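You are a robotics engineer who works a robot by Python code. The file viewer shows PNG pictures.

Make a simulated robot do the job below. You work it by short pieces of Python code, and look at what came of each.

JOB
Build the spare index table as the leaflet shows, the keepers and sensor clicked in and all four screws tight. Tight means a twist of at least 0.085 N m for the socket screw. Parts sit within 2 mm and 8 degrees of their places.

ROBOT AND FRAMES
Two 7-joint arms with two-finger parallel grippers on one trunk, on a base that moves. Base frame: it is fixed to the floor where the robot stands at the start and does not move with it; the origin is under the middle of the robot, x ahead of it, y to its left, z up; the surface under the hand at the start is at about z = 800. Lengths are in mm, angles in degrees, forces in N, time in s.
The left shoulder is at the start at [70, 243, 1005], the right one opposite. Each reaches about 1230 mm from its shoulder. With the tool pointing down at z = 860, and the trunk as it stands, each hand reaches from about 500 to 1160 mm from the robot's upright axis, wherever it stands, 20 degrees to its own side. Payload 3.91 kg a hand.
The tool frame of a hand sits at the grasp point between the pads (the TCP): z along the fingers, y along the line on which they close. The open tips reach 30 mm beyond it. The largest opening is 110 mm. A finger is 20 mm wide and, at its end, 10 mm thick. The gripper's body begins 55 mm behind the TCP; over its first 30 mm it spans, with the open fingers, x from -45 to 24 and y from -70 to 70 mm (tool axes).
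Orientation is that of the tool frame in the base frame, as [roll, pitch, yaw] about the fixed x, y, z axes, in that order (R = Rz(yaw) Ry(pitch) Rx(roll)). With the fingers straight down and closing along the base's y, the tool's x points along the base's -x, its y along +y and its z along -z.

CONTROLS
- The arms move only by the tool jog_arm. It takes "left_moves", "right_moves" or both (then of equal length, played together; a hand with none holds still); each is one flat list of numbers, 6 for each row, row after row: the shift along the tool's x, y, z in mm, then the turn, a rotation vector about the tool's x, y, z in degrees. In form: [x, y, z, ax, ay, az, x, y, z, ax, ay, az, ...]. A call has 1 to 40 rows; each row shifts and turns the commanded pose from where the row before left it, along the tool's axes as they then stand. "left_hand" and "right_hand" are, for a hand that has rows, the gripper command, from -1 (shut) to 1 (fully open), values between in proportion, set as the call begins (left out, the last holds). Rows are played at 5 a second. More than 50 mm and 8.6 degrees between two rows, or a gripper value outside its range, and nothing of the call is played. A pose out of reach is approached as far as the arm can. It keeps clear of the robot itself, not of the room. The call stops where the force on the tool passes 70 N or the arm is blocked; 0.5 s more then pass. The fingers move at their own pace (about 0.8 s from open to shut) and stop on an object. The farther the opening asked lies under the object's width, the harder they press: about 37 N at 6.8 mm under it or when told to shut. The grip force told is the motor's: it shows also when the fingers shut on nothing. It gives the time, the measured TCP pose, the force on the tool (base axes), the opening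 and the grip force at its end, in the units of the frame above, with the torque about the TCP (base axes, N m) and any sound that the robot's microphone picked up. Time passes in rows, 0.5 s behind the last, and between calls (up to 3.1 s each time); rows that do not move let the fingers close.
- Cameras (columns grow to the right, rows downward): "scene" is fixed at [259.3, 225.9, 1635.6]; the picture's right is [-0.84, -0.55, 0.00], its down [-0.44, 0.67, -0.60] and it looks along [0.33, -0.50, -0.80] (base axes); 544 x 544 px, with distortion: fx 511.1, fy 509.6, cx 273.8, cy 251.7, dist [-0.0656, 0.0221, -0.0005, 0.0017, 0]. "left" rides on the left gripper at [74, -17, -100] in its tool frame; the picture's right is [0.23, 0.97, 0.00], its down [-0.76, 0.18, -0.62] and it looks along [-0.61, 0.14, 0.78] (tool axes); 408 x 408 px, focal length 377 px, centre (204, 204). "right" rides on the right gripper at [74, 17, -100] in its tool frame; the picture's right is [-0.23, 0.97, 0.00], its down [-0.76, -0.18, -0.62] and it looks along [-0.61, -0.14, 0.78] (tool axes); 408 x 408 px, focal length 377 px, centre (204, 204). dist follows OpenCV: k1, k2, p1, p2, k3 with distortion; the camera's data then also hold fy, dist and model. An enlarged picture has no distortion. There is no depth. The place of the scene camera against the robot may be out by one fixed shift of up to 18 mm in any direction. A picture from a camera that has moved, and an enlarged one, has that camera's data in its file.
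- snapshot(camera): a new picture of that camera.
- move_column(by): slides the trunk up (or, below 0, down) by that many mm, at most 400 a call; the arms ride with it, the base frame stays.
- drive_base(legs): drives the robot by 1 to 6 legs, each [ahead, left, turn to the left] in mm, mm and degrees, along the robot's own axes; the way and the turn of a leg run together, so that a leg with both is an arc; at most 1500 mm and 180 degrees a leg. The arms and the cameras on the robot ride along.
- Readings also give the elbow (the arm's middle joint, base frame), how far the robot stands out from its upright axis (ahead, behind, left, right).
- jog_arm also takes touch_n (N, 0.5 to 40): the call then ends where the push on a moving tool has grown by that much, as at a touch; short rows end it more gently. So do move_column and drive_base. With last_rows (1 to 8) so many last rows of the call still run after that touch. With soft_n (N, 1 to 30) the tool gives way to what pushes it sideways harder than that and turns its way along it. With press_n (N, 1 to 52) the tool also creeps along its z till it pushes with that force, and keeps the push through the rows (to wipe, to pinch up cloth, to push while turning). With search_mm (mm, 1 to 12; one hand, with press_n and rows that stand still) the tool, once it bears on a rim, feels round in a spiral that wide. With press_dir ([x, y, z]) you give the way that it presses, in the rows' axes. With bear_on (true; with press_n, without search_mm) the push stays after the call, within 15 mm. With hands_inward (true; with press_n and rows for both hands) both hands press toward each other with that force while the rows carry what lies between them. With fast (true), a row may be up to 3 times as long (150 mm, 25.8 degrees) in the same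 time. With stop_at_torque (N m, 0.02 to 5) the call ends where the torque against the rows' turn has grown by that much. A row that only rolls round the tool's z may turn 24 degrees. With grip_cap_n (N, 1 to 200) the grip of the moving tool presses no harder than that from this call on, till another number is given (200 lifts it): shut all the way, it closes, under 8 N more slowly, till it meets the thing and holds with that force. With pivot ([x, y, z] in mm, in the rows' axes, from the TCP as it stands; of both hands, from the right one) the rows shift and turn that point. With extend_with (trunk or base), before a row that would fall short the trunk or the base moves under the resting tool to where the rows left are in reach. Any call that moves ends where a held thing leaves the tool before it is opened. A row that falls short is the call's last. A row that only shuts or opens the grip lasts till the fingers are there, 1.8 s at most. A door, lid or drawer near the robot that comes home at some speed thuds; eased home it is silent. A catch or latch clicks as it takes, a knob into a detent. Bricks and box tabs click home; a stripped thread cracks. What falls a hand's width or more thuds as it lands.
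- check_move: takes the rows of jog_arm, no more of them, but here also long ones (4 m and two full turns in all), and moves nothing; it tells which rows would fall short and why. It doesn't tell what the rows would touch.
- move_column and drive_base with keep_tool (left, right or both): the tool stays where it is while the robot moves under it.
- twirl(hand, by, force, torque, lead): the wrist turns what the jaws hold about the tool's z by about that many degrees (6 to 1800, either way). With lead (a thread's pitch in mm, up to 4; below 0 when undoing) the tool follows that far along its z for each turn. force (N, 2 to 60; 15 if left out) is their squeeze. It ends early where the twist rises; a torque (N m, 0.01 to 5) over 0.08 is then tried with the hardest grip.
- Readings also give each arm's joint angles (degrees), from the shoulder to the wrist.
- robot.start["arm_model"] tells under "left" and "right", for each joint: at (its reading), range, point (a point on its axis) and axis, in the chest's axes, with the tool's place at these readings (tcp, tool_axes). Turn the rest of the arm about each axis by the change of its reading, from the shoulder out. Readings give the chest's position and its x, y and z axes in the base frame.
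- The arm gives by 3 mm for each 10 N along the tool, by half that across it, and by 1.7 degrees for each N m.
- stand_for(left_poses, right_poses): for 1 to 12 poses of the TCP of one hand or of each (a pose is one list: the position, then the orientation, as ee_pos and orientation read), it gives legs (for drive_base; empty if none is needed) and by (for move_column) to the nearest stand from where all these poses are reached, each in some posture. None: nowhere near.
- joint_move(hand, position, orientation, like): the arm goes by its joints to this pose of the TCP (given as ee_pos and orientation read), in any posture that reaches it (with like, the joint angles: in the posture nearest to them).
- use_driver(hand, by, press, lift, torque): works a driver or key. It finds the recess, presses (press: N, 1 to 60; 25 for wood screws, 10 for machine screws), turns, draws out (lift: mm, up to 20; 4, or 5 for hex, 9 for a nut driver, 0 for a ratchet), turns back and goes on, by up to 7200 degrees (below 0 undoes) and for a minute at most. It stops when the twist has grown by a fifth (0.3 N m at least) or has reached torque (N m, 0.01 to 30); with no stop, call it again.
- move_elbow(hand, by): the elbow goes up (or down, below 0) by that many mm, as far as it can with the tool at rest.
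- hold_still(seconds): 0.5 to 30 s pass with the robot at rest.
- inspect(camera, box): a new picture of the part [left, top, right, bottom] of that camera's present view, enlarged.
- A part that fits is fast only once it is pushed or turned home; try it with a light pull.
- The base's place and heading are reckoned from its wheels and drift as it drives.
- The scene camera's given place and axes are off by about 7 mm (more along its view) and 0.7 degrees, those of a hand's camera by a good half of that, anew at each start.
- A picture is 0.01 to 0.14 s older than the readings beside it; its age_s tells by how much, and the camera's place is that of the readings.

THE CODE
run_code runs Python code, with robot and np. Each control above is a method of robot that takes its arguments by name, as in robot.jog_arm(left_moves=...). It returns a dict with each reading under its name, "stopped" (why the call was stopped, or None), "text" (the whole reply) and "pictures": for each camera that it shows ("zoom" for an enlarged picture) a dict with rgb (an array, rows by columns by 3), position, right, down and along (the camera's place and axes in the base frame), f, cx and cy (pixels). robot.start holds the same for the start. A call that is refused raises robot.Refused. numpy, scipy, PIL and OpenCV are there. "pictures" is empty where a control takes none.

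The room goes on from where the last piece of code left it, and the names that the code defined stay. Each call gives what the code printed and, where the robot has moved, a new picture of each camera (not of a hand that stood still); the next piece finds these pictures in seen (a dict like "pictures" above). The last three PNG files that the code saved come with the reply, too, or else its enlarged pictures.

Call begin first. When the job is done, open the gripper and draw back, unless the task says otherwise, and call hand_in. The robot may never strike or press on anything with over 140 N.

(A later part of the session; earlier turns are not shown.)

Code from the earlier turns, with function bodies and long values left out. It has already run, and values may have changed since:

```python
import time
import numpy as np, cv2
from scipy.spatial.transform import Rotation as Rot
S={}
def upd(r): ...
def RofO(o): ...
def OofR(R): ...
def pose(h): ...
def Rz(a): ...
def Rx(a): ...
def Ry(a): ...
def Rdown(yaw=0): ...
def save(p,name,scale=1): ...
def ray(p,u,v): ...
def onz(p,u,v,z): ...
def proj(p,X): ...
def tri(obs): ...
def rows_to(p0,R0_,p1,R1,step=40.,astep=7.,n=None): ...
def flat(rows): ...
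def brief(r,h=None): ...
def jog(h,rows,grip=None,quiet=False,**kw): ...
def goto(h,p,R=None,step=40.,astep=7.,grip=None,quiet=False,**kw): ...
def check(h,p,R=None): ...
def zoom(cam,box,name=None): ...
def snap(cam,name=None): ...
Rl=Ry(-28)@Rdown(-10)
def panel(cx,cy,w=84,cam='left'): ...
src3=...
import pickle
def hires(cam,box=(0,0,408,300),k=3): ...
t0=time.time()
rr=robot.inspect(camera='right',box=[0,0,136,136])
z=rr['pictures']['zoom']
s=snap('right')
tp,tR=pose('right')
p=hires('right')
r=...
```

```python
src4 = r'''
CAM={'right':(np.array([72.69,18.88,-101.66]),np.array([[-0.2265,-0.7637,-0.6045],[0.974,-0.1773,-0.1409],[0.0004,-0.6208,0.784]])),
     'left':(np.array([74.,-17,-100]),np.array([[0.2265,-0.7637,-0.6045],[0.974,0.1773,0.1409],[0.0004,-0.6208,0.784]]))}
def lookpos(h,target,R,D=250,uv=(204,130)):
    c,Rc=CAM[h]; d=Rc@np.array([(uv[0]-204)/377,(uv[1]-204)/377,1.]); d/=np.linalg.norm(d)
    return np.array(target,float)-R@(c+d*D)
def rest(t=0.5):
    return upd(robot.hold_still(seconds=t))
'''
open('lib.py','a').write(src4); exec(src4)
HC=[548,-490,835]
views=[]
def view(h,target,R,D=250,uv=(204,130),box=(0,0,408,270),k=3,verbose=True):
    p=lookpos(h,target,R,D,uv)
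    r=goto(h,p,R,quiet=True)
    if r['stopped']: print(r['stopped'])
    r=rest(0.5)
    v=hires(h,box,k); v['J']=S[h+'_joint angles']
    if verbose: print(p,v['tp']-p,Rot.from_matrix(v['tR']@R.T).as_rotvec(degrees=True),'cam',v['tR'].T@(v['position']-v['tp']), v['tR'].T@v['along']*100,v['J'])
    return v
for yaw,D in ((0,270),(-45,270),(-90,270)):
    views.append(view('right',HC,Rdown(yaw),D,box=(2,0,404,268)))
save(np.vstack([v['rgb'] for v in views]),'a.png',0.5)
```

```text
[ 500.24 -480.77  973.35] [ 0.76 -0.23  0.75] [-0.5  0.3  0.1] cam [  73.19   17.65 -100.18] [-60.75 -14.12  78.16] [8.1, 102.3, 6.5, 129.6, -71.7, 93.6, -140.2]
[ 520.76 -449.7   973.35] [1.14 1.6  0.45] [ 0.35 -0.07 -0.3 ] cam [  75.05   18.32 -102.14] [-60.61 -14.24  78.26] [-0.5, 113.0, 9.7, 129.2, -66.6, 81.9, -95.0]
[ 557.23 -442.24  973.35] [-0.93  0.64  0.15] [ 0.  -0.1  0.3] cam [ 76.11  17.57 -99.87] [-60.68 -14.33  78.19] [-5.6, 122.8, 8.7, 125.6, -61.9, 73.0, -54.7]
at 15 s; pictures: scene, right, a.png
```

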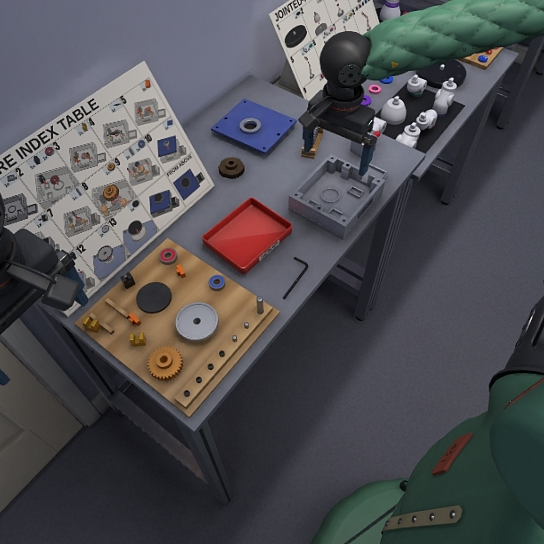

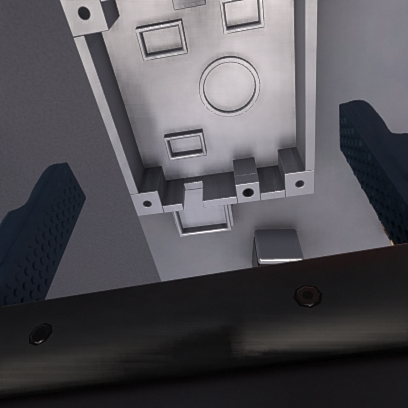

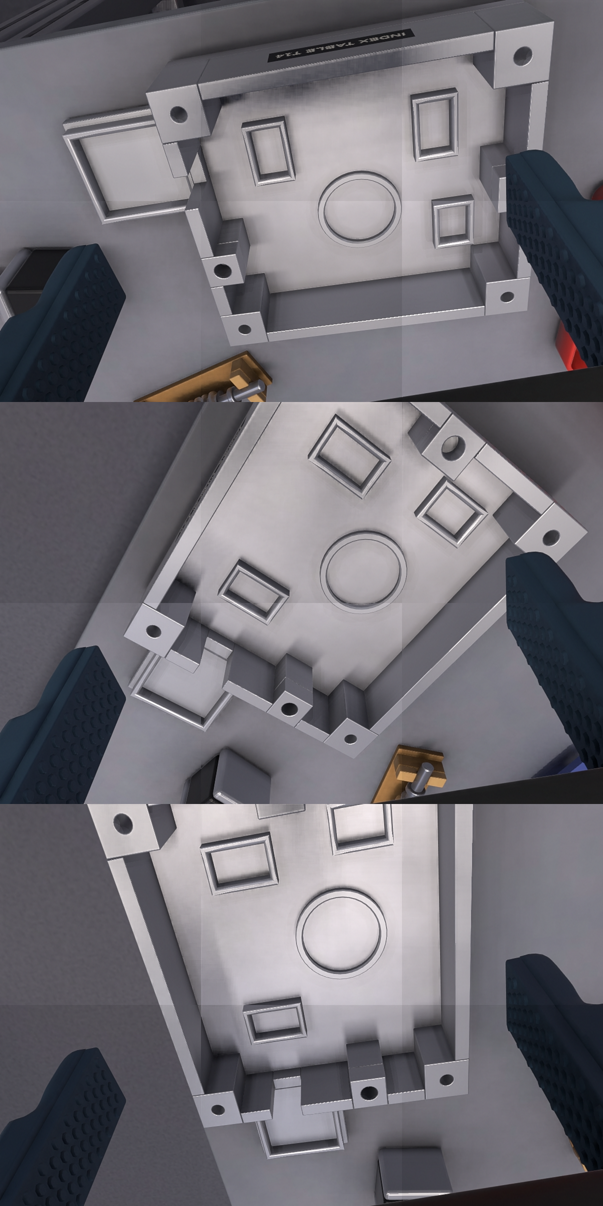

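```python
def rel(v,w):
    a=cv2.cvtColor(v['rgb'],cv2.COLOR_RGB2GRAY).astype(np.float32); b=cv2.cvtColor(w['rgb'],cv2.COLOR_RGB2GRAY).astype(np.float32)
    return np.array(cv2.phaseCorrelate(a,b,cv2.createHanningWindow(a.shape[::-1],cv2.CV_32F))[0])
box=[160,20,296,156]
z0=zoom('right',box)
print(S['right_ee_pos'],S['right_orientation'],z0['position'])
for d in ([10,0,0],[-10,0,0],[0,10,0],[0,-10,0],[0,0,-10],[30,30,-30],[0.5,0,0],[0,0,0],[0,0,0]):
    d=np.array(d,float)
    jog('right',[list(d)+[0,0,0]],quiet=True)
    r=jog('right',[list(-d)+[0,0,0]],quiet=True)
    z1=zoom('right',box)
    r2=rest(0.5)
    z2=zoom('right',box)
    print(d,r['right_ee_pos'],r2['right_ee_pos'],r2['right_orientation'],z1['position'],z2['position'],rel(z0,z1)*0.25,rel(z0,z2)*0.25,r2['right_joint angles'],r2['time_s'])
```

```text
[556.3, -441.6, 973.5] [179.9, 0.0, 90.3] [ 573.3 -365.4 1073.4]
[10.  0.  0.] [556.1, -441.5, 973.6] [555.9, -441.9, 973.5] [179.9, 0.0, 90.3] [ 574.2 -366.5 1074.5] [ 574.  -367.  1074.5] [0.75 0.24] [ 0.56 -0.03] [-5.6, 122.7, 8.8, 125.6, -61.9, 73.1, -54.6] 16.4
[-10.   0.   0.] [555.6, -441.3, 973.4] [555.7, -441.5, 973.4] [179.9, 0.0, 90.3] [ 571.9 -366.8 1073.6] [ 571.9 -367.1 1073.7] [0.63 0.43] [0.3  0.55] [-5.7, 122.6, 8.9, 125.6, -62.0, 73.1, -54.5] 18.3
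[ 0. 10.  0.] [556.5, -441.2, 973.4] [556.5, -441.8, 973.1] [179.9, 0.0, 90.3] [ 571.9 -366.9 1073.5] [ 573.3 -366.1 1074.5] [-0.24  1.14] [0.33 0.31] [-5.7, 122.5, 8.9, 125.6, -62.1, 73.1, -54.5] 20.1
[  0. -10.   0.] [556.1, -441.6, 973.4] [555.9, -441.6, 973.6] [179.9, 0.0, 90.3] [ 573.7 -367.3 1073.3] [ 573.4 -367.3 1073.5] [0.48 0.35] [0.33 0.4 ] [-5.8, 122.8, 8.6, 125.7, -62.1, 72.7, -54.6] 21.7
[  0.   0. -10.] [555.7, -442.3, 973.4] [555.8, -442.2, 973.5] [179.9, 0.0, 90.3] [ 571.9 -367.7 1073.8] [ 571.9 -367.5 1073.8] [ 0.54 -0.42] [ 0.5 -0.4] [-5.7, 122.7, 8.6, 125.7, -62.1, 72.8, -54.6] 23.5
Traceback (most recent call last):
  File "code11", line 10, in <module>
    jog('right',[list(d)+[0,0,0]],quiet=True)
    ~~~^^^^^^^^^^^^^^^^^^^^^^^^^^^^^^^^^^^^^^
Refused: row 1 steps farther than a row can; nothing moved
at 23 s; pictures: scene, 095_zoom.png, 098_zoom.png, 100_zoom.png
```

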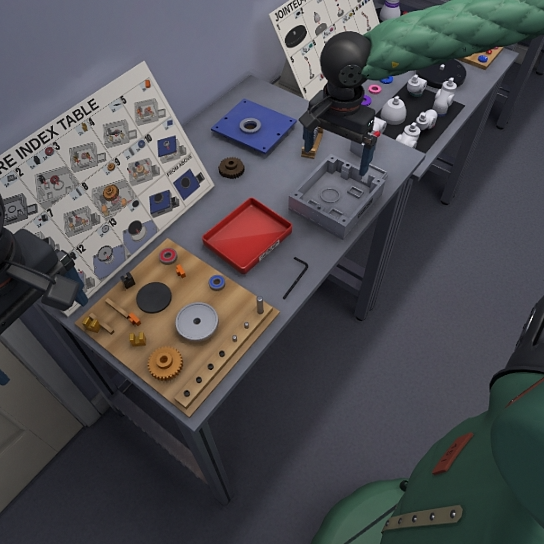

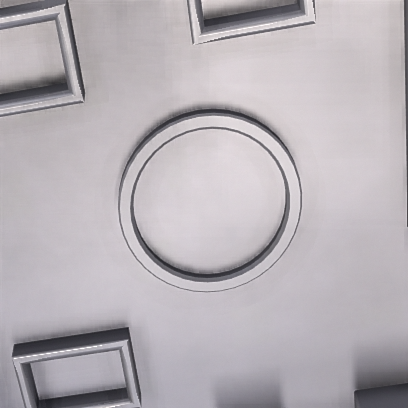

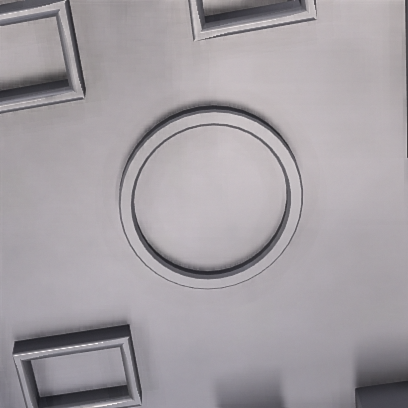

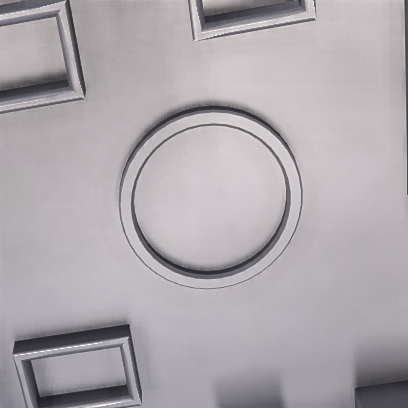

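```python
HC=[545,-480,825]
for yaw,D,tilt,roll in ((-135,300,0,0),(-180,300,0,0),(-180,320,20,0),(-90,320,20,0),(-90,300,-10,10),(-45,240,0,0),(0,320,22,0),(0,300,-12,0),(20,300,0,-12),(0,240,0,0),(-20,360,10,10)):
    R=Rdown(yaw)@Ry(tilt)@Rx(roll)
    p=lookpos('right',HC,R,D)
    c=robot.check_move(right_moves=flat(rows_to(*pose('right'),p,R)))
    if 'every row' not in c['text']: print(yaw,c['text']); continue
    views.append(view('right',HC,R,D,box=(2,0,404,268)))
pickle.dump(views,open('views.pk','wb'))
ims=[cv2.resize(v['rgb'],(402,268),interpolation=cv2.INTER_AREA) for v in views[3:]]
while len(ims)%3: ims.append(ims[0]*0)
save(np.vstack([np.hstack(ims[i:i+3]) for i in range(0,len(ims),3)]),'a.png')
```

```text
[ 596.97 -445.5   990.01] [ 0.03 -0.3  -0.81] [-0.07  0.07 -0.  ] cam [  74.84   16.19 -102.83] [-60.77 -14.14  78.15] [-8.8, 132.8, 6.1, 120.1, -53.9, 66.1, -16.8]
[ 606.14 -492.35  990.01] [-1.94 -0.55  0.39] [ 0.   0.1 -0.1] cam [  75.15   14.57 -101.33] [-60.66 -14.12  78.24] [-7.3, 133.3, 1.1, 116.6, -52.6, 65.8, 21.9]
[ 548.32 -494.44 1020.73] [0.68 0.74 1.77] [-0.  -0.1 -0.2] cam [ 72.83  14.78 -99.64] [-60.63 -14.05  78.27] [12.9, 130.8, -10.9, 128.9, -65.0, 51.9, 28.9]
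[ 559.44 -476.68 1020.73] [ 0.26  0.08 -2.03] [0.1  0.19 0.07] cam [  76.41   18.55 -100.63] [-60.77 -14.11  78.16] [1.4, 107.6, 10.3, 118.0, -51.8, 81.8, -61.2]
[ 585.82 -391.94  972.31] [2.78 0.24 0.79] [-0.2  -0.1   0.02] cam [  74.45   15.29 -100.84] [-60.87 -14.04  78.09] [-19.6, 134.1, 19.0, 121.4, -57.9, 78.7, -49.6]
[ 525.01 -451.38  936.68] [-0.51 -1.12 -0.38] [-0.07 -0.07 -0.2 ] cam [  73.78   17.63 -102.03] [-60.68 -13.96  78.25] [-4.8, 108.5, 11.7, 130.0, -72.1, 82.7, -93.3]
[ 548.52 -465.56 1020.73] [-1.72  0.56 -0.83] [0.19 0.1  0.12] cam [  73.43   18.46 -102.01] [-60.61 -14.33  78.23] [-17.4, 117.2, 24.8, 115.9, -52.1, 101.4, -145.3]
[ 450.89 -467.65  973.7 ] [-0.29  1.15  0.  ] [-0.2  -0.2   0.06] cam [  71.99   18.41 -101.37] [-60.65 -14.23  78.22] [-0.4, 78.6, 31.1, 139.5, -83.8, 110.3, -133.9]
[ 495.15 -521.79  988.98] [ 0.05 -0.31  0.62] [ 0.03  0.22 -0.1 ] cam [ 71.89  18.51 -99.79] [-60.81 -14.06  78.13] [0.8, 85.3, 24.1, 123.1, -67.7, 109.8, -161.3]
[ 510.63 -473.89  936.68] [ 0.87  0.19 -0.28] [0.1 0.  0. ] cam [  73.4    18.18 -100.77] [-60.64 -14.12  78.26] [-4.7, 96.8, 17.6, 130.1, -76.7, 95.0, -137.9]
[ 517.45 -410.13 1048.85] [-1.45 -0.27 -1.35] [ 0.09 -0.03 -0.12] cam [  74.06   19.   -101.9 ] [-60.75 -14.19  78.16] [-11.5, 120.5, 25.6, 124.4, -54.9, 95.8, -118.5]
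at 49 s; pictures: scene, right, a.png
```

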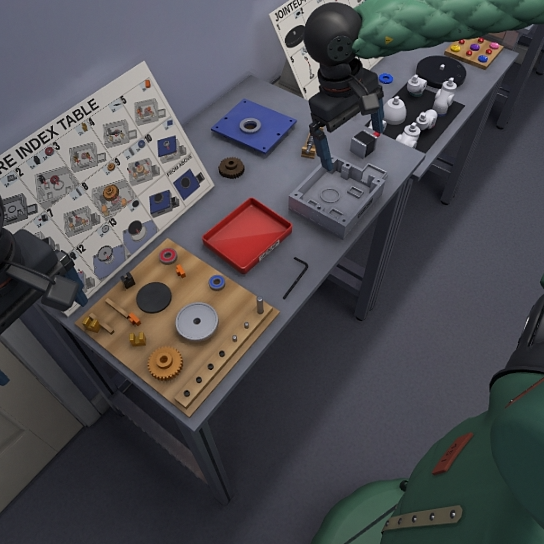

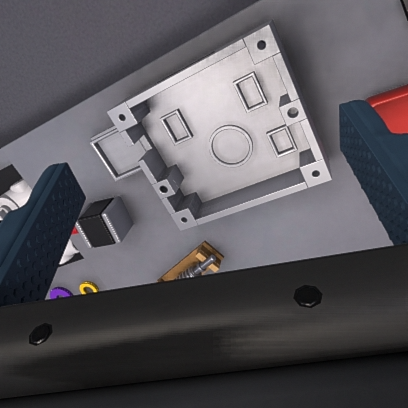

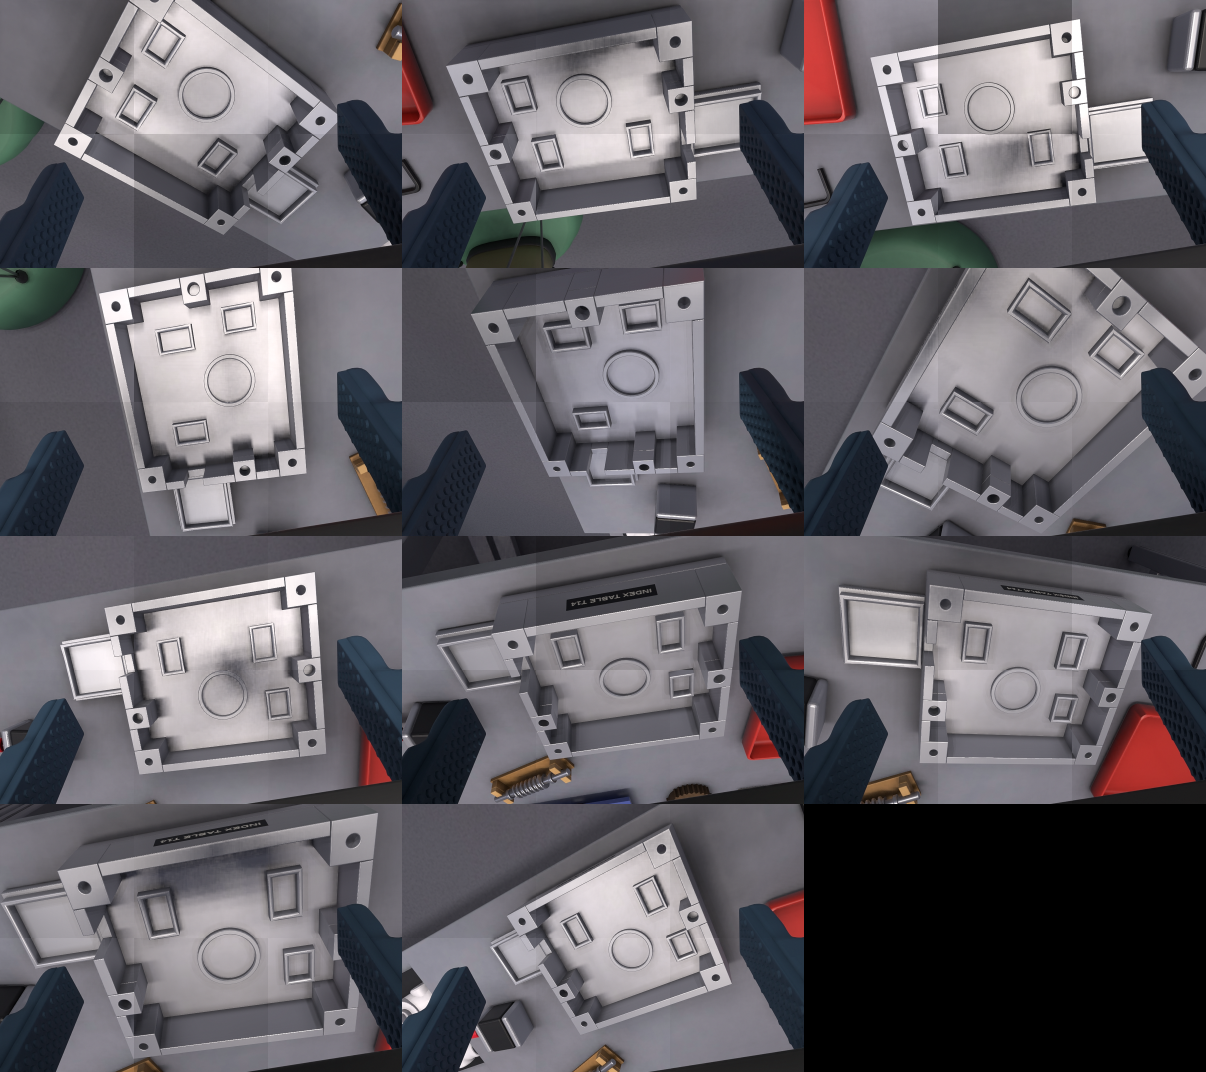

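```python
src5 = r'''
from scipy.optimize import least_squares
from scipy.ndimage import map_coordinates, gaussian_filter
def orth(M):
    u,s,vt=np.linalg.svd(M); return u@vt
def setcam(v,tp=None,tR=None,cam=None):
    c,Rc=cam if cam is not None else CAM[v['cam']]
    if tp is None: tp,tR=v['tp'],v['tR']
    v['position']=tp+tR@c; M=tR@orth(Rc)
    v['right'],v['down'],v['along']=M[:,0],M[:,1],M[:,2]
    return v
def sample(v,X,gray=False):
    sh=X.shape[:-1]; uv=proj(v,X.reshape(-1,3))-0.5
    im=v['rgb'].astype(np.float32)
    out=np.stack([map_coordinates(im[...,c],[uv[:,1],uv[:,0]],order=1,cval=np.nan) for c in range(3)],-1).reshape(sh+(3,))
    return out.mean(-1) if gray else out
def circ(v,c,r,search=1.0,pol=0,ang=None,free_r=True,Rp=np.eye(3),n=90):
    """fit circle in the plane through c (normal Rp z). pol +1: brighter outside"""
    c=np.array(c,float)
    th=np.radians(np.linspace(0,360,n,endpoint=False) if ang is None else np.linspace(ang[0],ang[1],n))
    U=np.stack([np.cos(th),np.sin(th),0*th],1)@Rp.T
    for it,s in enumerate((search,min(search,0.6),min(search,0.4))):
        rr=np.arange(r-s-0.2,r+s+0.2001,0.04)
        I=sample(v,c+U[:,None]*rr[None,:,None])
        ok=~np.isnan(I).any((1,2))
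        if ok.sum()<n*0.4: return None
        I=gaussian_filter(np.nan_to_num(I),(0,2,0)); G=np.gradient(I,axis=1)
        G=np.linalg.norm(G,axis=-1) if pol==0 else G.mean(-1)*pol
        G=G[:,5:-5]; r2=rr[5:-5]; j=G.argmax(1); w=G.max(1)*ok; rad=r2[j]
        w=np.clip(w/max(np.percentile(w,70),1e-6),0,1)
        P=np.stack([np.cos(th),np.sin(th)],1)*rad[:,None]
        fn=lambda q:(np.linalg.norm(P-q[:2],axis=1)-(q[2] if free_r else r))*w
        q=least_squares(fn,[0,0,r],loss='cauchy',f_scale=0.1).x
        c=c+Rp@np.array([q[0],q[1],0]); 
        if free_r: r=q[2]
    res=np.abs(fn(np.array([q[0],q[1],r])))
    return c,r,float(np.mean((res<0.12)&(w>0.3)))
def rect(v,c,half,ppm=8,yaw=0,grid=None,marks=(),R=None):
    """top view, up=+x, left=+y (rotated by yaw), on the plane z=c[2]"""
    hx,hy=(half,half) if np.isscalar(half) else half
    c=np.array(c,float); R=Rz(yaw) if R is None else R
    a=(hx-(np.arange(int(2*hx*ppm))+.5)/ppm); b=(hy-(np.arange(int(2*hy*ppm))+.5)/ppm)
    X=c+a[:,None,None]*R[:,0]+b[None,:,None]*R[:,1]
    im=np.nan_to_num(sample(v,X)).clip(0,255).astype(np.uint8).copy()
    if grid:
        ov=im.copy()
        for g in np.arange(-(hx//grid)*grid,hx,grid):
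            y=int((hx-g)*ppm); cv2.line(ov,(0,y),(im.shape[1],y),(0,255,0) if g else (255,255,0),1); cv2.putText(im,f'{g:.0f}',(2,y-2),0,0.4,(255,255,0),1)
        for g in np.arange(-(hy//grid)*grid,hy,grid):
            x=int((hy-g)*ppm); cv2.line(ov,(x,0),(x,im.shape[0]),(0,255,0) if g else (255,255,0),1); cv2.putText(im,f'{g:.0f}',(x+2,10),0,0.4,(255,255,0),1)
        im=cv2.addWeighted(im,0.72,ov,0.28,0)
    for m in marks:
        d=R.T@(np.array(m[0],float)-c); ctr=(int(((hy-d[1])*ppm-.5)*16),int(((hx-d[0])*ppm-.5)*16))
        cv2.circle(im,ctr,int(m[1]*ppm*16),(0,255,255),1,cv2.LINE_AA,4)
    return im
def tile(ims,n):
    H=max(i.shape[0] for i in ims);W=max(i.shape[1] for i in ims)
    ims=[np.pad(i,((0,H-i.shape[0]+2),(0,W-i.shape[1]+2),(0,0))) for i in ims]
    while len(ims)%n: ims.append(ims[0]*0)
    return np.vstack([np.hstack(ims[i:i+n]) for i in range(0,len(ims),n)])
'''
open('lib.py','a').write(src5); exec(src5)
CAM['right']=(np.array([74,17.3,-101.]),orth(np.mean([v['tR'].T@np.array([v['right'],v['down'],v['along']]).T for v in views],0)))
for v in views: setcam(v)
a=dict(A=(121,84),B=(300,54),C=(312,207),D=(149,226),P=(309,134),Q=(138,182))
b=dict(A=(281,190),B=(119,213),C=(66,79),D=(273,42),P=(94,154),Q=(279,100))
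H={}
for k in a:
    H[k],e=tri([(views[9],a[k][0]*3,a[k][1]*3),(views[4],b[k][0]*3,b[k][1]*3)]); print(k,H[k],e)
save(tile([rect(v,H[k],8,5) for k in H for v in views],14),'a.png')
```

```text
A [ 495.02 -529.58  856.12] [0.72, 0.72]
B [ 502.74 -399.97  857.56] [0.22, 0.22]
C [ 613.9  -406.68  857.36] [0.88, 0.88]
D [ 606.26 -536.08  857.78] [0.5, 0.5]
P [ 558.28 -401.33  856.03] [0.75, 0.75]
Q [ 569.08 -535.81  856.95] [0.54, 0.54]
at 49 s; pictures: a.png
```

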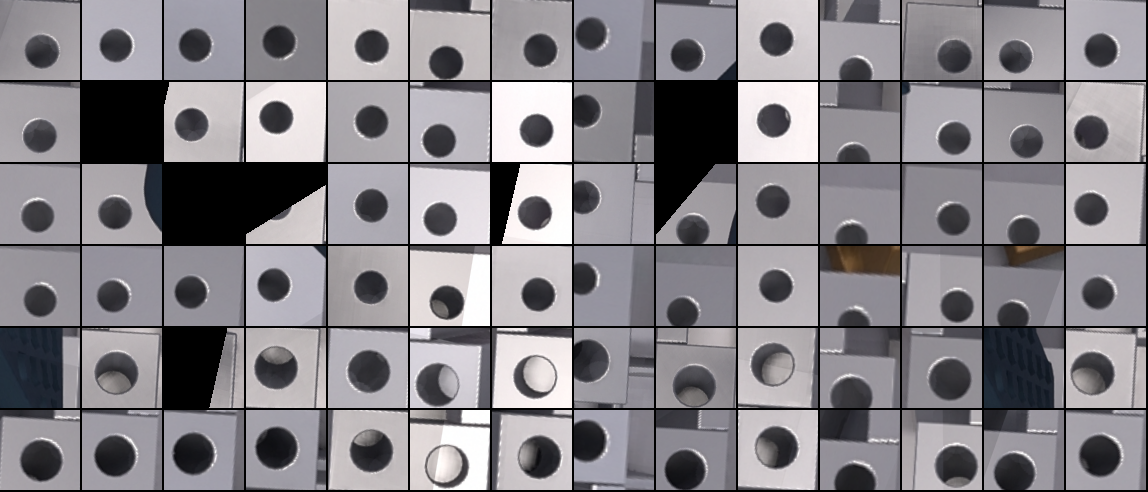

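```python
src6=r'''
def findcirc(v,c,r,rng=8,pol=1,ppm=6):
    im=rect(v,c,rng+r+1,ppm).astype(np.float32).mean(-1)
    im=gaussian_filter(im,1); gy,gx=np.gradient(im); m=np.hypot(gx,gy)+1.5; gx/=m; gy/=m
    n=int((r+1)*ppm); yy,xx=np.mgrid[-n:n+1,-n:n+1]; d=np.hypot(xx,yy)+1e-6; w=np.exp(-((d-r*ppm)/1.3)**2)
    s=(cv2.filter2D(gx,-1,(w*xx/d).astype(np.float32))+cv2.filter2D(gy,-1,(w*yy/d).astype(np.float32)))/w.sum()*pol
    s[:n]=s[-n:]=-1; s[:,:n]=s[:,-n:]=-1
    i,j=np.unravel_index(s.argmax(),s.shape); h=rng+r+1
    return np.array(c,float)+[h-(i+.5)/ppm,h-(j+.5)/ppm,0],s.max()
'''
open('lib.py','a').write(src6); exec(src6)
obs=[];ims=[]
for k in H:
    r0=4.2 if k in 'PQ' else 3.2
    for i,v in enumerate(views):
        c,s=findcirc(v,H[k],r0,9)
        f=circ(v,c,r0,0.5,pol=1) if s>0.45 else None
        if f and f[2]>0.75:
            obs.append((i,k,proj(v,f[0])[0])); ims.append(rect(v,f[0],8,5,marks=[(f[0],f[1])]))
        else: ims.append(np.zeros((80,80,3),np.uint8))
save(tile(ims,14),'a.png'); print(len(obs))
keys=list(H)
def ba(views,obs,H0,cam0,sp=0.5,sa=0.1,freef=False):
    keys=list(H0); n=len(views)
    def unpack(x):
        cam=(cam0[0]+x[:3],cam0[1]@Rot.from_rotvec(x[3:6],degrees=True).as_matrix())
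        P={k:H0[k]+x[7+3*j:10+3*j] for j,k in enumerate(keys)}
        e=x[7+3*len(keys):].reshape(n,6); return cam,P,e
    def fn(x):
        cam,P,e=unpack(x); res=[]; vs=[]
        for v,ee in zip(views,e):
            w=dict(f=v['f']*(1+x[6]/100),cx=v['cx'],cy=v['cy'])
            setcam(w,v['tp']+ee[:3],Rot.from_rotvec(ee[3:],degrees=True).as_matrix()@v['tR'],cam); vs.append(w)
        for i,k,uv in obs: res+=list((proj(vs[i],P[k])[0]-uv)/0.3)
        return np.r_[res,(e/[sp,sp,sp,sa,sa,sa]).ravel(),x[6]/(1 if freef else 1e-3)]
    s=least_squares(fn,np.zeros(7+3*len(keys)+6*n),loss='soft_l1',f_scale=2,x_scale='jac')
    cov=np.linalg.inv(s.jac.T@s.jac)
    print('x',s.x[:7],'sd',np.sqrt(np.diag(cov))[:7],'pix rms',np.sqrt(np.mean(s.fun[:2*len(obs)]**2))*0.3)
    return unpack(s.x)
cam,P,e=ba(views,obs,H,CAM['right'],freef=True)
cam,P,e=ba(views,obs,H,CAM['right'])
print(cam); print(P); print(e, e.std(0))
for a_,b_ in ('AB','CD','BC','AD','PQ'): print(a_,b_,np.linalg.norm(P[a_]-P[b_]))
```

```text
77
x [ 4.56  2.42 -4.66  0.25 -0.25  0.07 -0.01] sd [0.73 0.54 1.5  0.04 0.12 0.15 0.13] pix rms 0.07000927271585143
x [ 4.56  2.43 -4.65  0.25 -0.25  0.07 -0.  ] sd [0.73 0.53 1.49 0.04 0.12 0.15 0.  ] pix rms 0.06996065497455577
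(array([  78.56,   19.73, -105.65]), array([[-0.23, -0.76, -0.6 ],
       [ 0.97, -0.18, -0.14],
       [ 0.  , -0.62,  0.78]]))
{'A': array([ 489.91, -532.  ,  846.8 ]), 'B': array([ 498.59, -394.2 ,  846.86]), 'C': array([ 616.46, -401.63,  846.83]), 'D': array([ 607.77, -539.45,  846.8 ]), 'P': array([ 557.64, -395.92,  846.84]), 'Q': array([ 568.69, -538.98,  846.82])}
[[-0.48 -0.06 -1.18  0.01  0.04 -0.04]
 [-1.44  0.2   0.18 -0.03  0.09  0.01]
 [-0.45 -0.57 -0.45 -0.02  0.09 -0.02]
 [ 0.05 -0.02  0.71  0.   -0.01 -0.03]
 [ 0.9   0.55  0.36  0.07 -0.02 -0.03]
 [-0.25 -0.83 -1.28 -0.06  0.    0.04]
 [ 0.34 -0.2   0.45 -0.04 -0.02 -0.1 ]
 [-0.82 -0.43 -0.03 -0.05 -0.04 -0.02]
 [ 0.2   0.82  0.12  0.07 -0.03  0.06]
 [ 0.16  0.3   0.68  0.02 -0.    0.  ]
 [ 0.94 -0.29 -0.75 -0.04  0.03 -0.01]
 [ 0.17  0.22 -0.28  0.02 -0.05  0.09]
 [-0.11 -0.37  0.41  0.    0.04 -0.03]
 [ 0.45  0.78  0.32  0.03 -0.06  0.03]] [0.62 0.48 0.62 0.04 0.05 0.05]
A B 138.0720958531849
C D 138.092091430781
B C 118.10399418273995
A D 118.09033481009226
P Q 143.48636082122556
at 49 s; pictures: a.png
```

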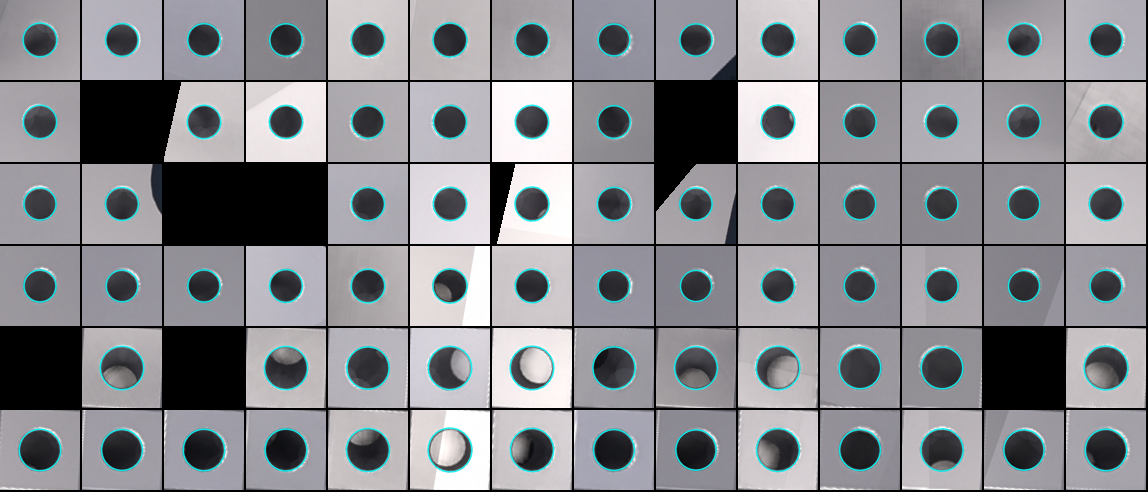

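```python
CAM['right']=cam; H=P; BAe=e
for v,ee in zip(views,e): setcam(v,v['tp']+ee[:3],Rot.from_rotvec(ee[3:],degrees=True).as_matrix()@v['tR'])
def toolview(h,box,k):
    v=hires(h,box,k); v['gap']=S[h+'_finger_gap']; return setcam(v,np.zeros(3),np.eye(3))
def grip(h,mm,n=5,quiet=False,**kw):
    return jog(h,[[0]*6]*n,grip=np.clip(mm/55-1,-1,1),quiet=quiet,**kw)
goto('right',[600,-470,990],Rdown(0))
fv=[]
for g in (110,70,30,0):
    grip('right',g); fv.append(toolview('right',(2,70,404,338),3))
ims=[]
for v in fv:
    im=v['rgb'].copy(); im=(255*(im/255.)**0.55).astype(np.uint8)
    for s in (1,-1):
        pts=proj(v,[[x,s*v['gap']/2,z] for x,z in ((10,-10),(10,30),(-10,30),(-10,-10))])
        cv2.polylines(im,[(pts*16).astype(np.int32)],False,(255,255,0),1,cv2.LINE_AA,4)
    ims.append(im)
save(ims[0],'a.png'); save(ims[2],'b.png'); save(ims[3],'c.png')
```

```text
right: p=[ 601.1 -470.5  991.8] o=[-179.6    0.1 -179.9] F=[ 0.   0.5 -0.3] T=[-0.04 -0.01  0.02] gap=110.1 g=0.2 t= 50.6   {"right joints allow a turn about the tool's z of": [340.0, -30.0]}
right: p=[ 600.6 -470.8  991.7] o=[-179.8   -0.1 -179.9] F=[-0.1  0.   0.1] T=[ 0.02  0.01 -0.01] gap=110.1 g=0.1 t= 51.7   {"right joints allow a turn about the tool's z of": [340.0, -30.0]}
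right: p=[ 601.3 -470.8  991.9] o=[-179.9   -0.1 -179.9] F=[-1.   0.6 -0.5] T=[-0.01  0.    0.02] gap=70.0 g=0.0 t= 53.3   {"right joints allow a turn about the tool's z of": [340.0, -30.0]}
right: p=[ 600.6 -470.5  992. ] o=[-179.9   -0.2 -179.9] F=[-0.2 -0.4  0.6] T=[-0.02  0.01  0.  ] gap=30.1 g=0.0 t= 54.9   {"right joints allow a turn about the tool's z of": [340.0, -30.0]}
right: p=[ 601.2 -470.9  991.3] o=[-179.8    0.  -179.9] F=[-0.2  0.9  0.1] T=[ 0.01  0.02 -0.01] gap=0.1 g=29.3 t= 56.5   {"right joints allow a turn about the tool's z of": [340.0, -30.0]}
at 57 s; pictures: scene, right, a.png, b.png, c.png
```

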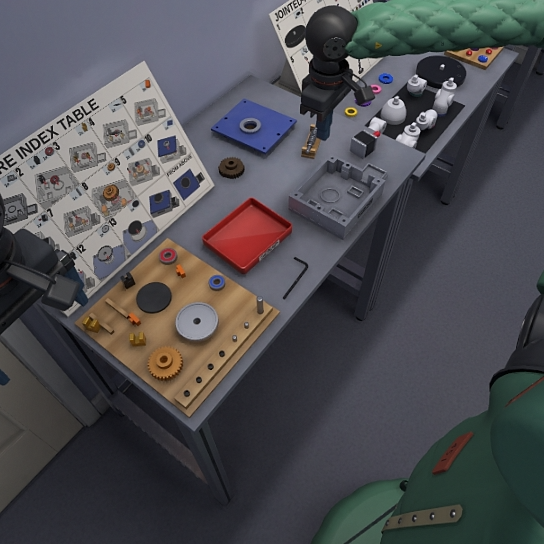

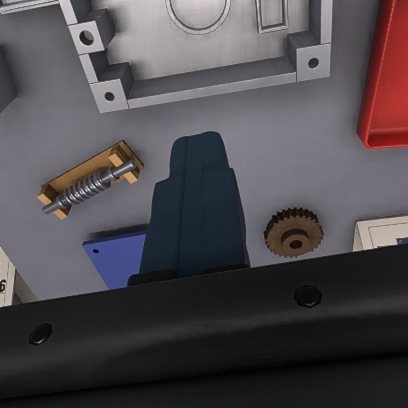

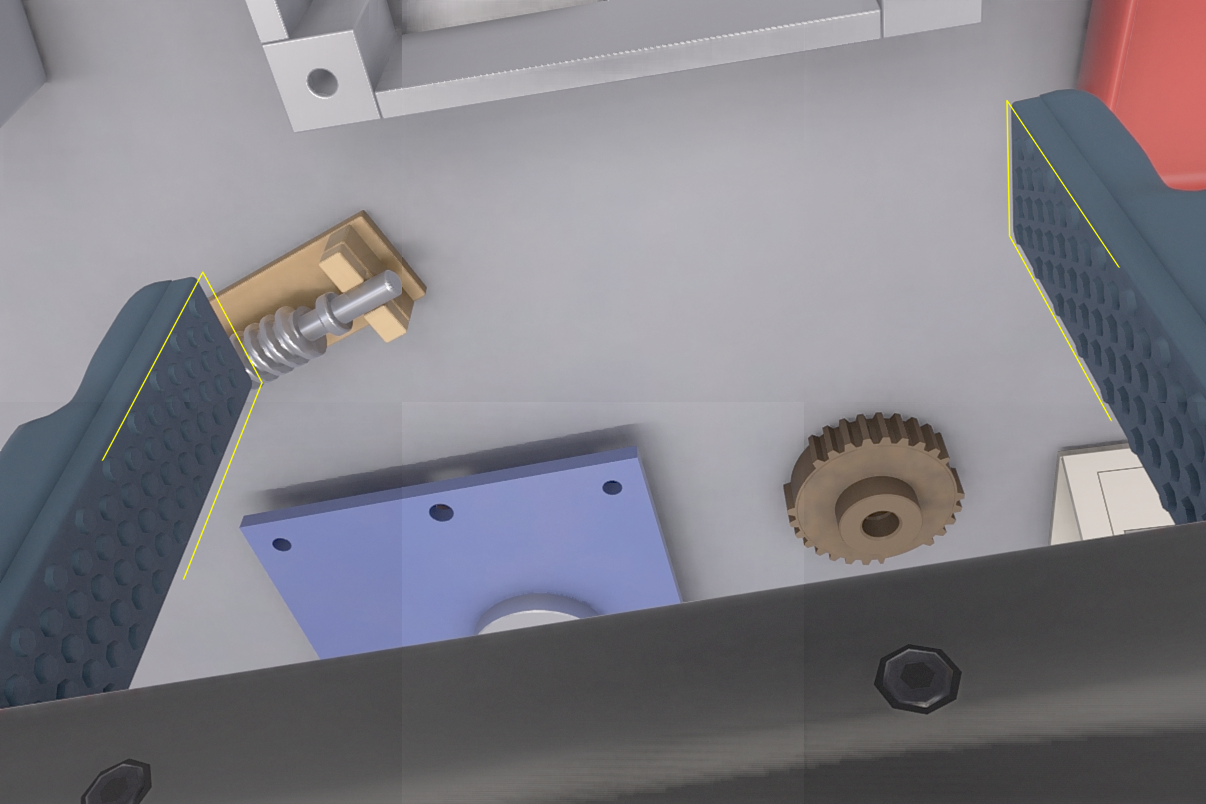

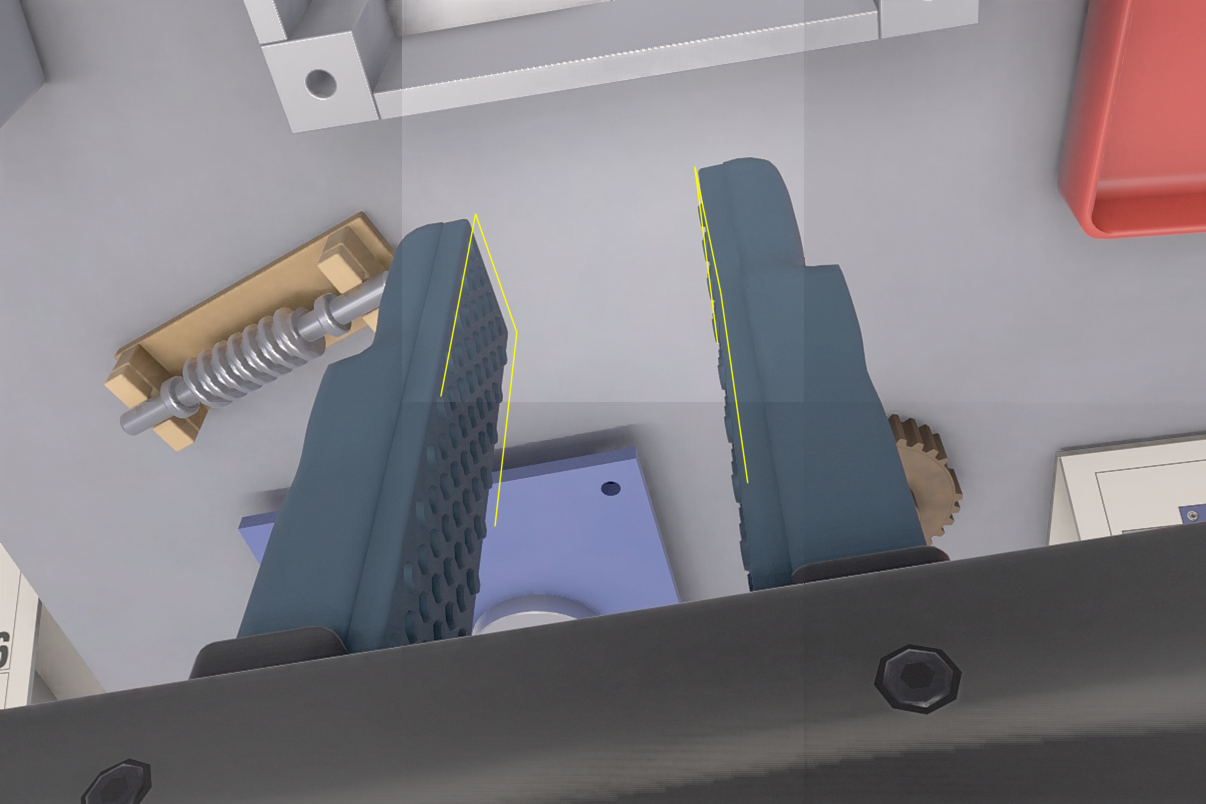

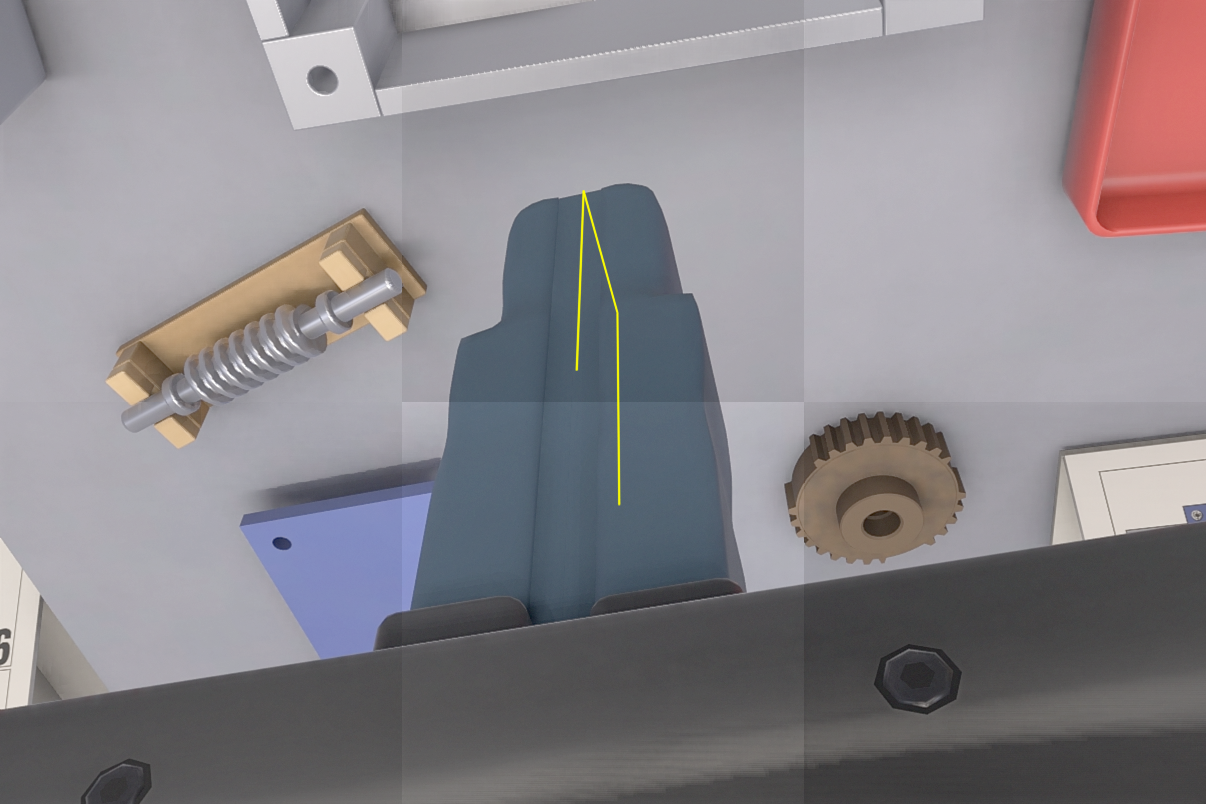

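```python
CAM['right']=(CAM['right'][0]+[0,0.2,0],CAM['right'][1])
HO=np.mean([H[k] for k in 'ABCD'],0); d=(H['B']-H['A'])+(H['C']-H['D']); HY=-np.degrees(np.arctan2(d[0],d[1]))
print(HO,HY)
def toH(X): return Rz(HY).T@(np.array(X)-HO)
def fromH(x): return HO+Rz(HY)@np.array(x,float)
for k in H: print(k,toH(H[k]))
# bearing ring: centre and height
for z in (-42,-38,-34):
    out=[]
    for i in (0,2,4,6,7,9,10):
        c,s=findcirc(views[i],fromH([12,0,z]),19,5,pol=-1); out.append(toH(c)[:2])
    print(z,np.array(out).T)
save(rect(views[9],fromH([0,-25,-37]),(78,115),6,HY,grid=10),'a.png')
```

```text
[ 553.18 -466.82  846.82] -3.607523622767188
A [-59.05 -69.03  -0.03]
B [-59.05  69.04   0.03]
C [59.05 69.04  0.01]
D [ 59.05 -69.05  -0.02]
P [-0.01 71.04  0.01]
Q [ 20.02 -71.04  -0.  ]
-42 [[16.92 16.1  15.74 16.11 15.1  16.78 16.05]
 [ 0.06 -0.16  0.32  2.35 -2.89  2.39 -4.67]]
-38 [[15.58 16.17 16.95 16.44 15.94 16.43 16.93]
 [ 0.14  1.35 -0.44  2.37 -0.17  2.53 -0.11]]
-34 [[13.54 15.92 17.07 16.43 16.4  15.92 14.05]
 [ 0.68  2.67 -2.27  2.53  3.03  2.67  0.55]]
at 57 s; pictures: a.png
```

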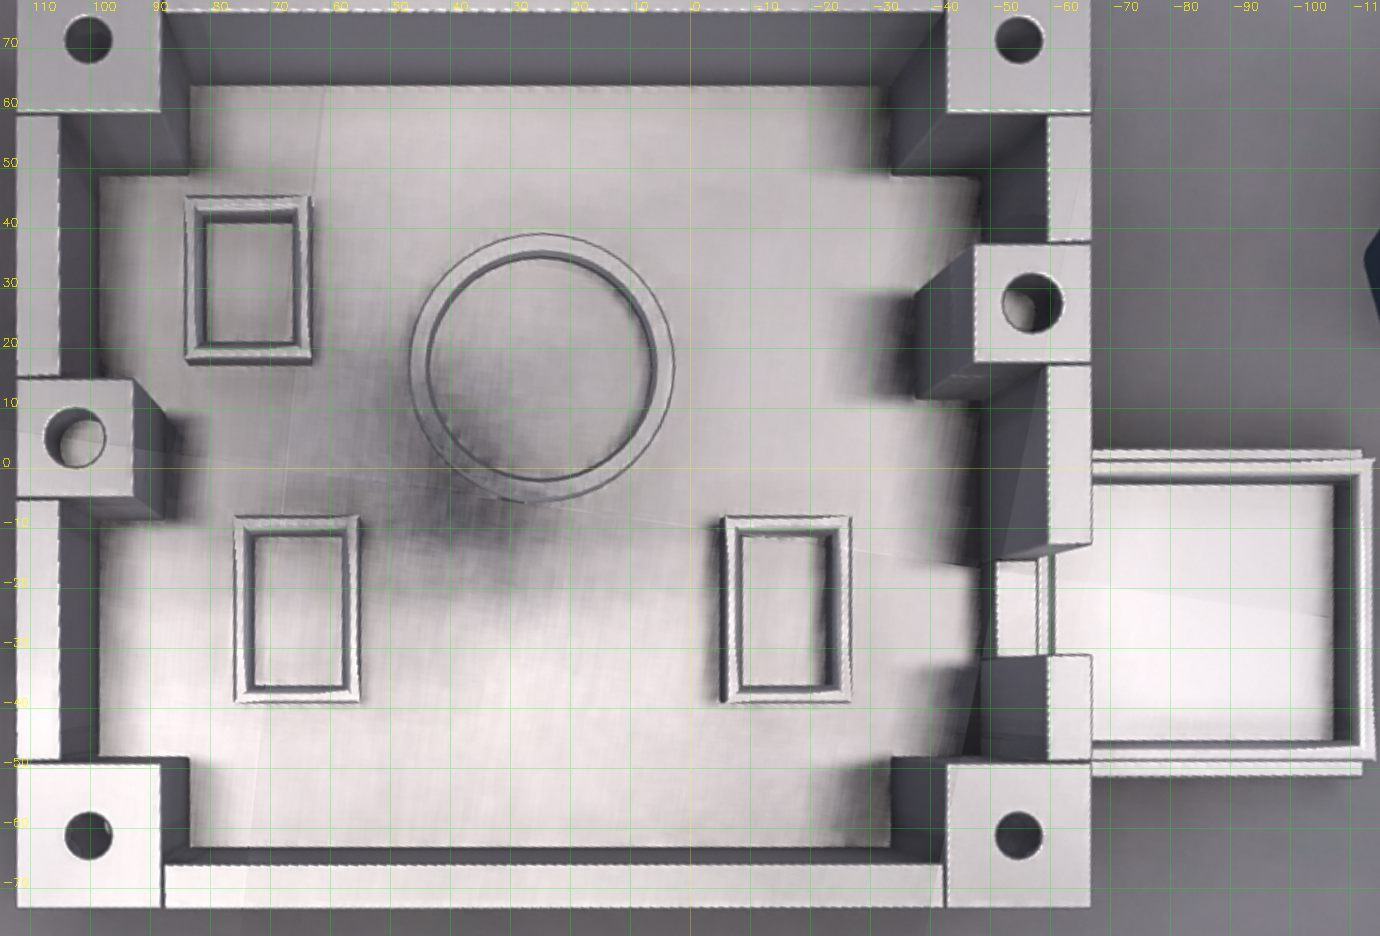

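```python
ims=[]
for c in ([-24,40,-35],[30,48,-35]):
    for i in (12,4,2,9):
        ims.append(rect(views[i],fromH(c),(19,15),10,HY,grid=5))
save(tile(ims,4),'a.png')
ims=[]
for i in (12,4,2):
    ims.append(rect(views[i],fromH([16,0,-37]),(25,25),9,HY,grid=5))
save(tile(ims,3),'b.png')
for i in (12,4,2,9): print(toH(views[i]['position']))
```

```text
[-120.81    4.75  195.73]
[133.19 -37.25 249.45]
[ 15.45 104.53 231.84]
[-40.58  18.81 301.27]
at 57 s; pictures: a.png, b.png
```

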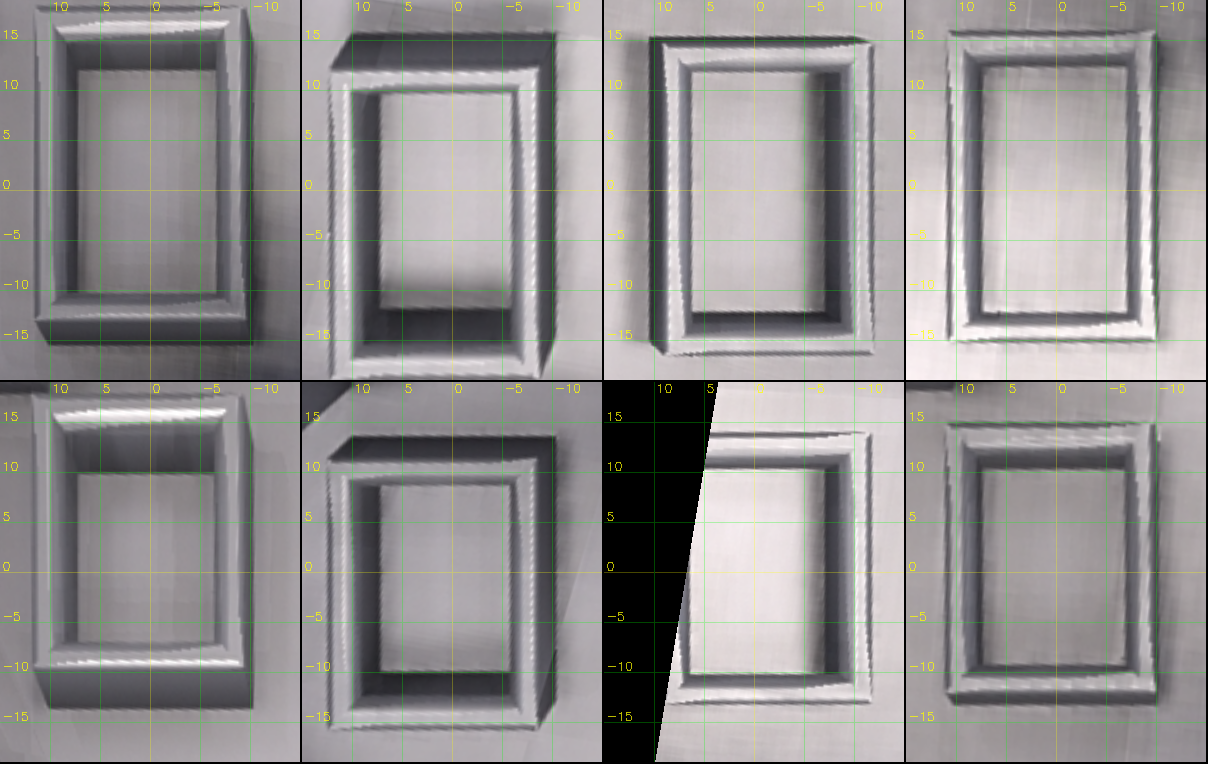

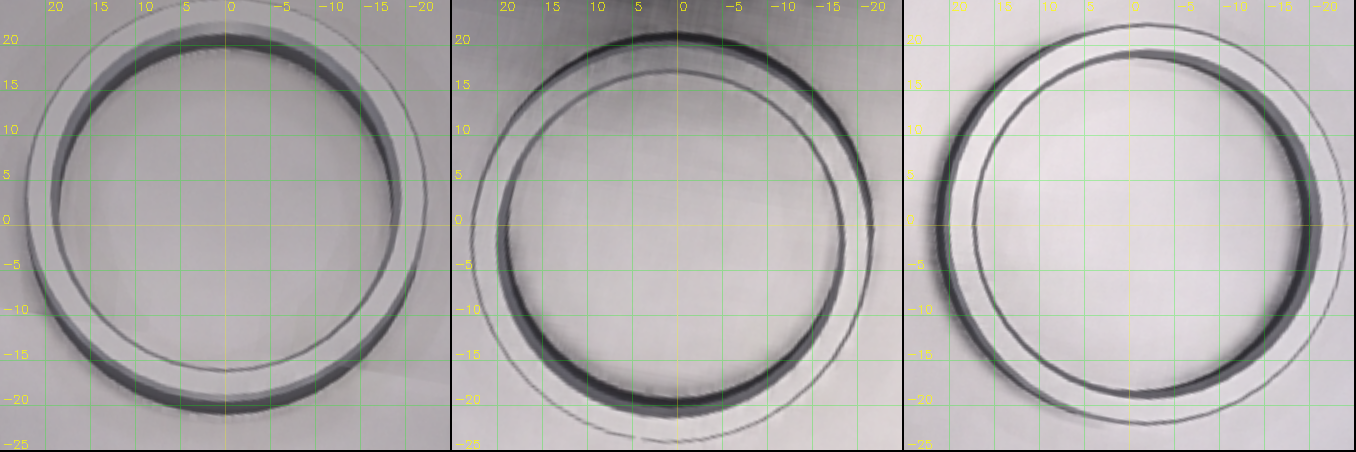

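```python
src7=r'''
def view(h,target,R,D=250,uv=(204,130),box=(2,0,404,268),k=3,verbose=False):
    p=lookpos(h,target,R,D,uv)
    r=goto(h,p,R,quiet=True)
    if r['stopped']: print(r['stopped'])
    return look(h,box,k)
def look(h,box=(2,0,404,268),k=3):
    rest(0.5); v=hires(h,box,k); setcam(v); return v
'''
open('lib.py','a').write(src7); exec(src7)
goto('left',[600,360,1140],Rdown(0))
grip('right',110,n=1)
R=Rdown(0)@Ry(15)
p=lookpos('right',[660,-75,815],R,420,(204,135)); print(p); check('right',p,R)
B1=view('right',[660,-75,815],R,420,(204,135)); save(B1,'a.png'); print(S['right_joint angles'],S['right_elbow'])
```

```text
left: p=[ 600.6  361.6 1140.7] o=[-179.8   -0.2  179.9] F=[ 0.1 -0.3 -0.6] T=[0.01 0.02 0.  ] gap=110.0 g=0.1 t= 58.2   {"left joints allow a turn about the tool's z of": [40.0, -310.0]}
right: p=[ 601.7 -471.6  990.7] o=[ 180.     0.3 -179.9] F=[ 0.8  0.  -0.2] T=[ 0.03  0.   -0.02] gap=109.4 g=0.1 t= 59.7   {"right joints allow a turn about the tool's z of": [340.0, -30.0]}
[ 619.82  -48.63 1100.52]
every row is in reach
[-63.4, 146.2, 88.8, 106.5, -50.5, 100.6, -104.2] [489.2, -512.5, 1215.4]
at 64 s; pictures: scene, right, left, a.png
```

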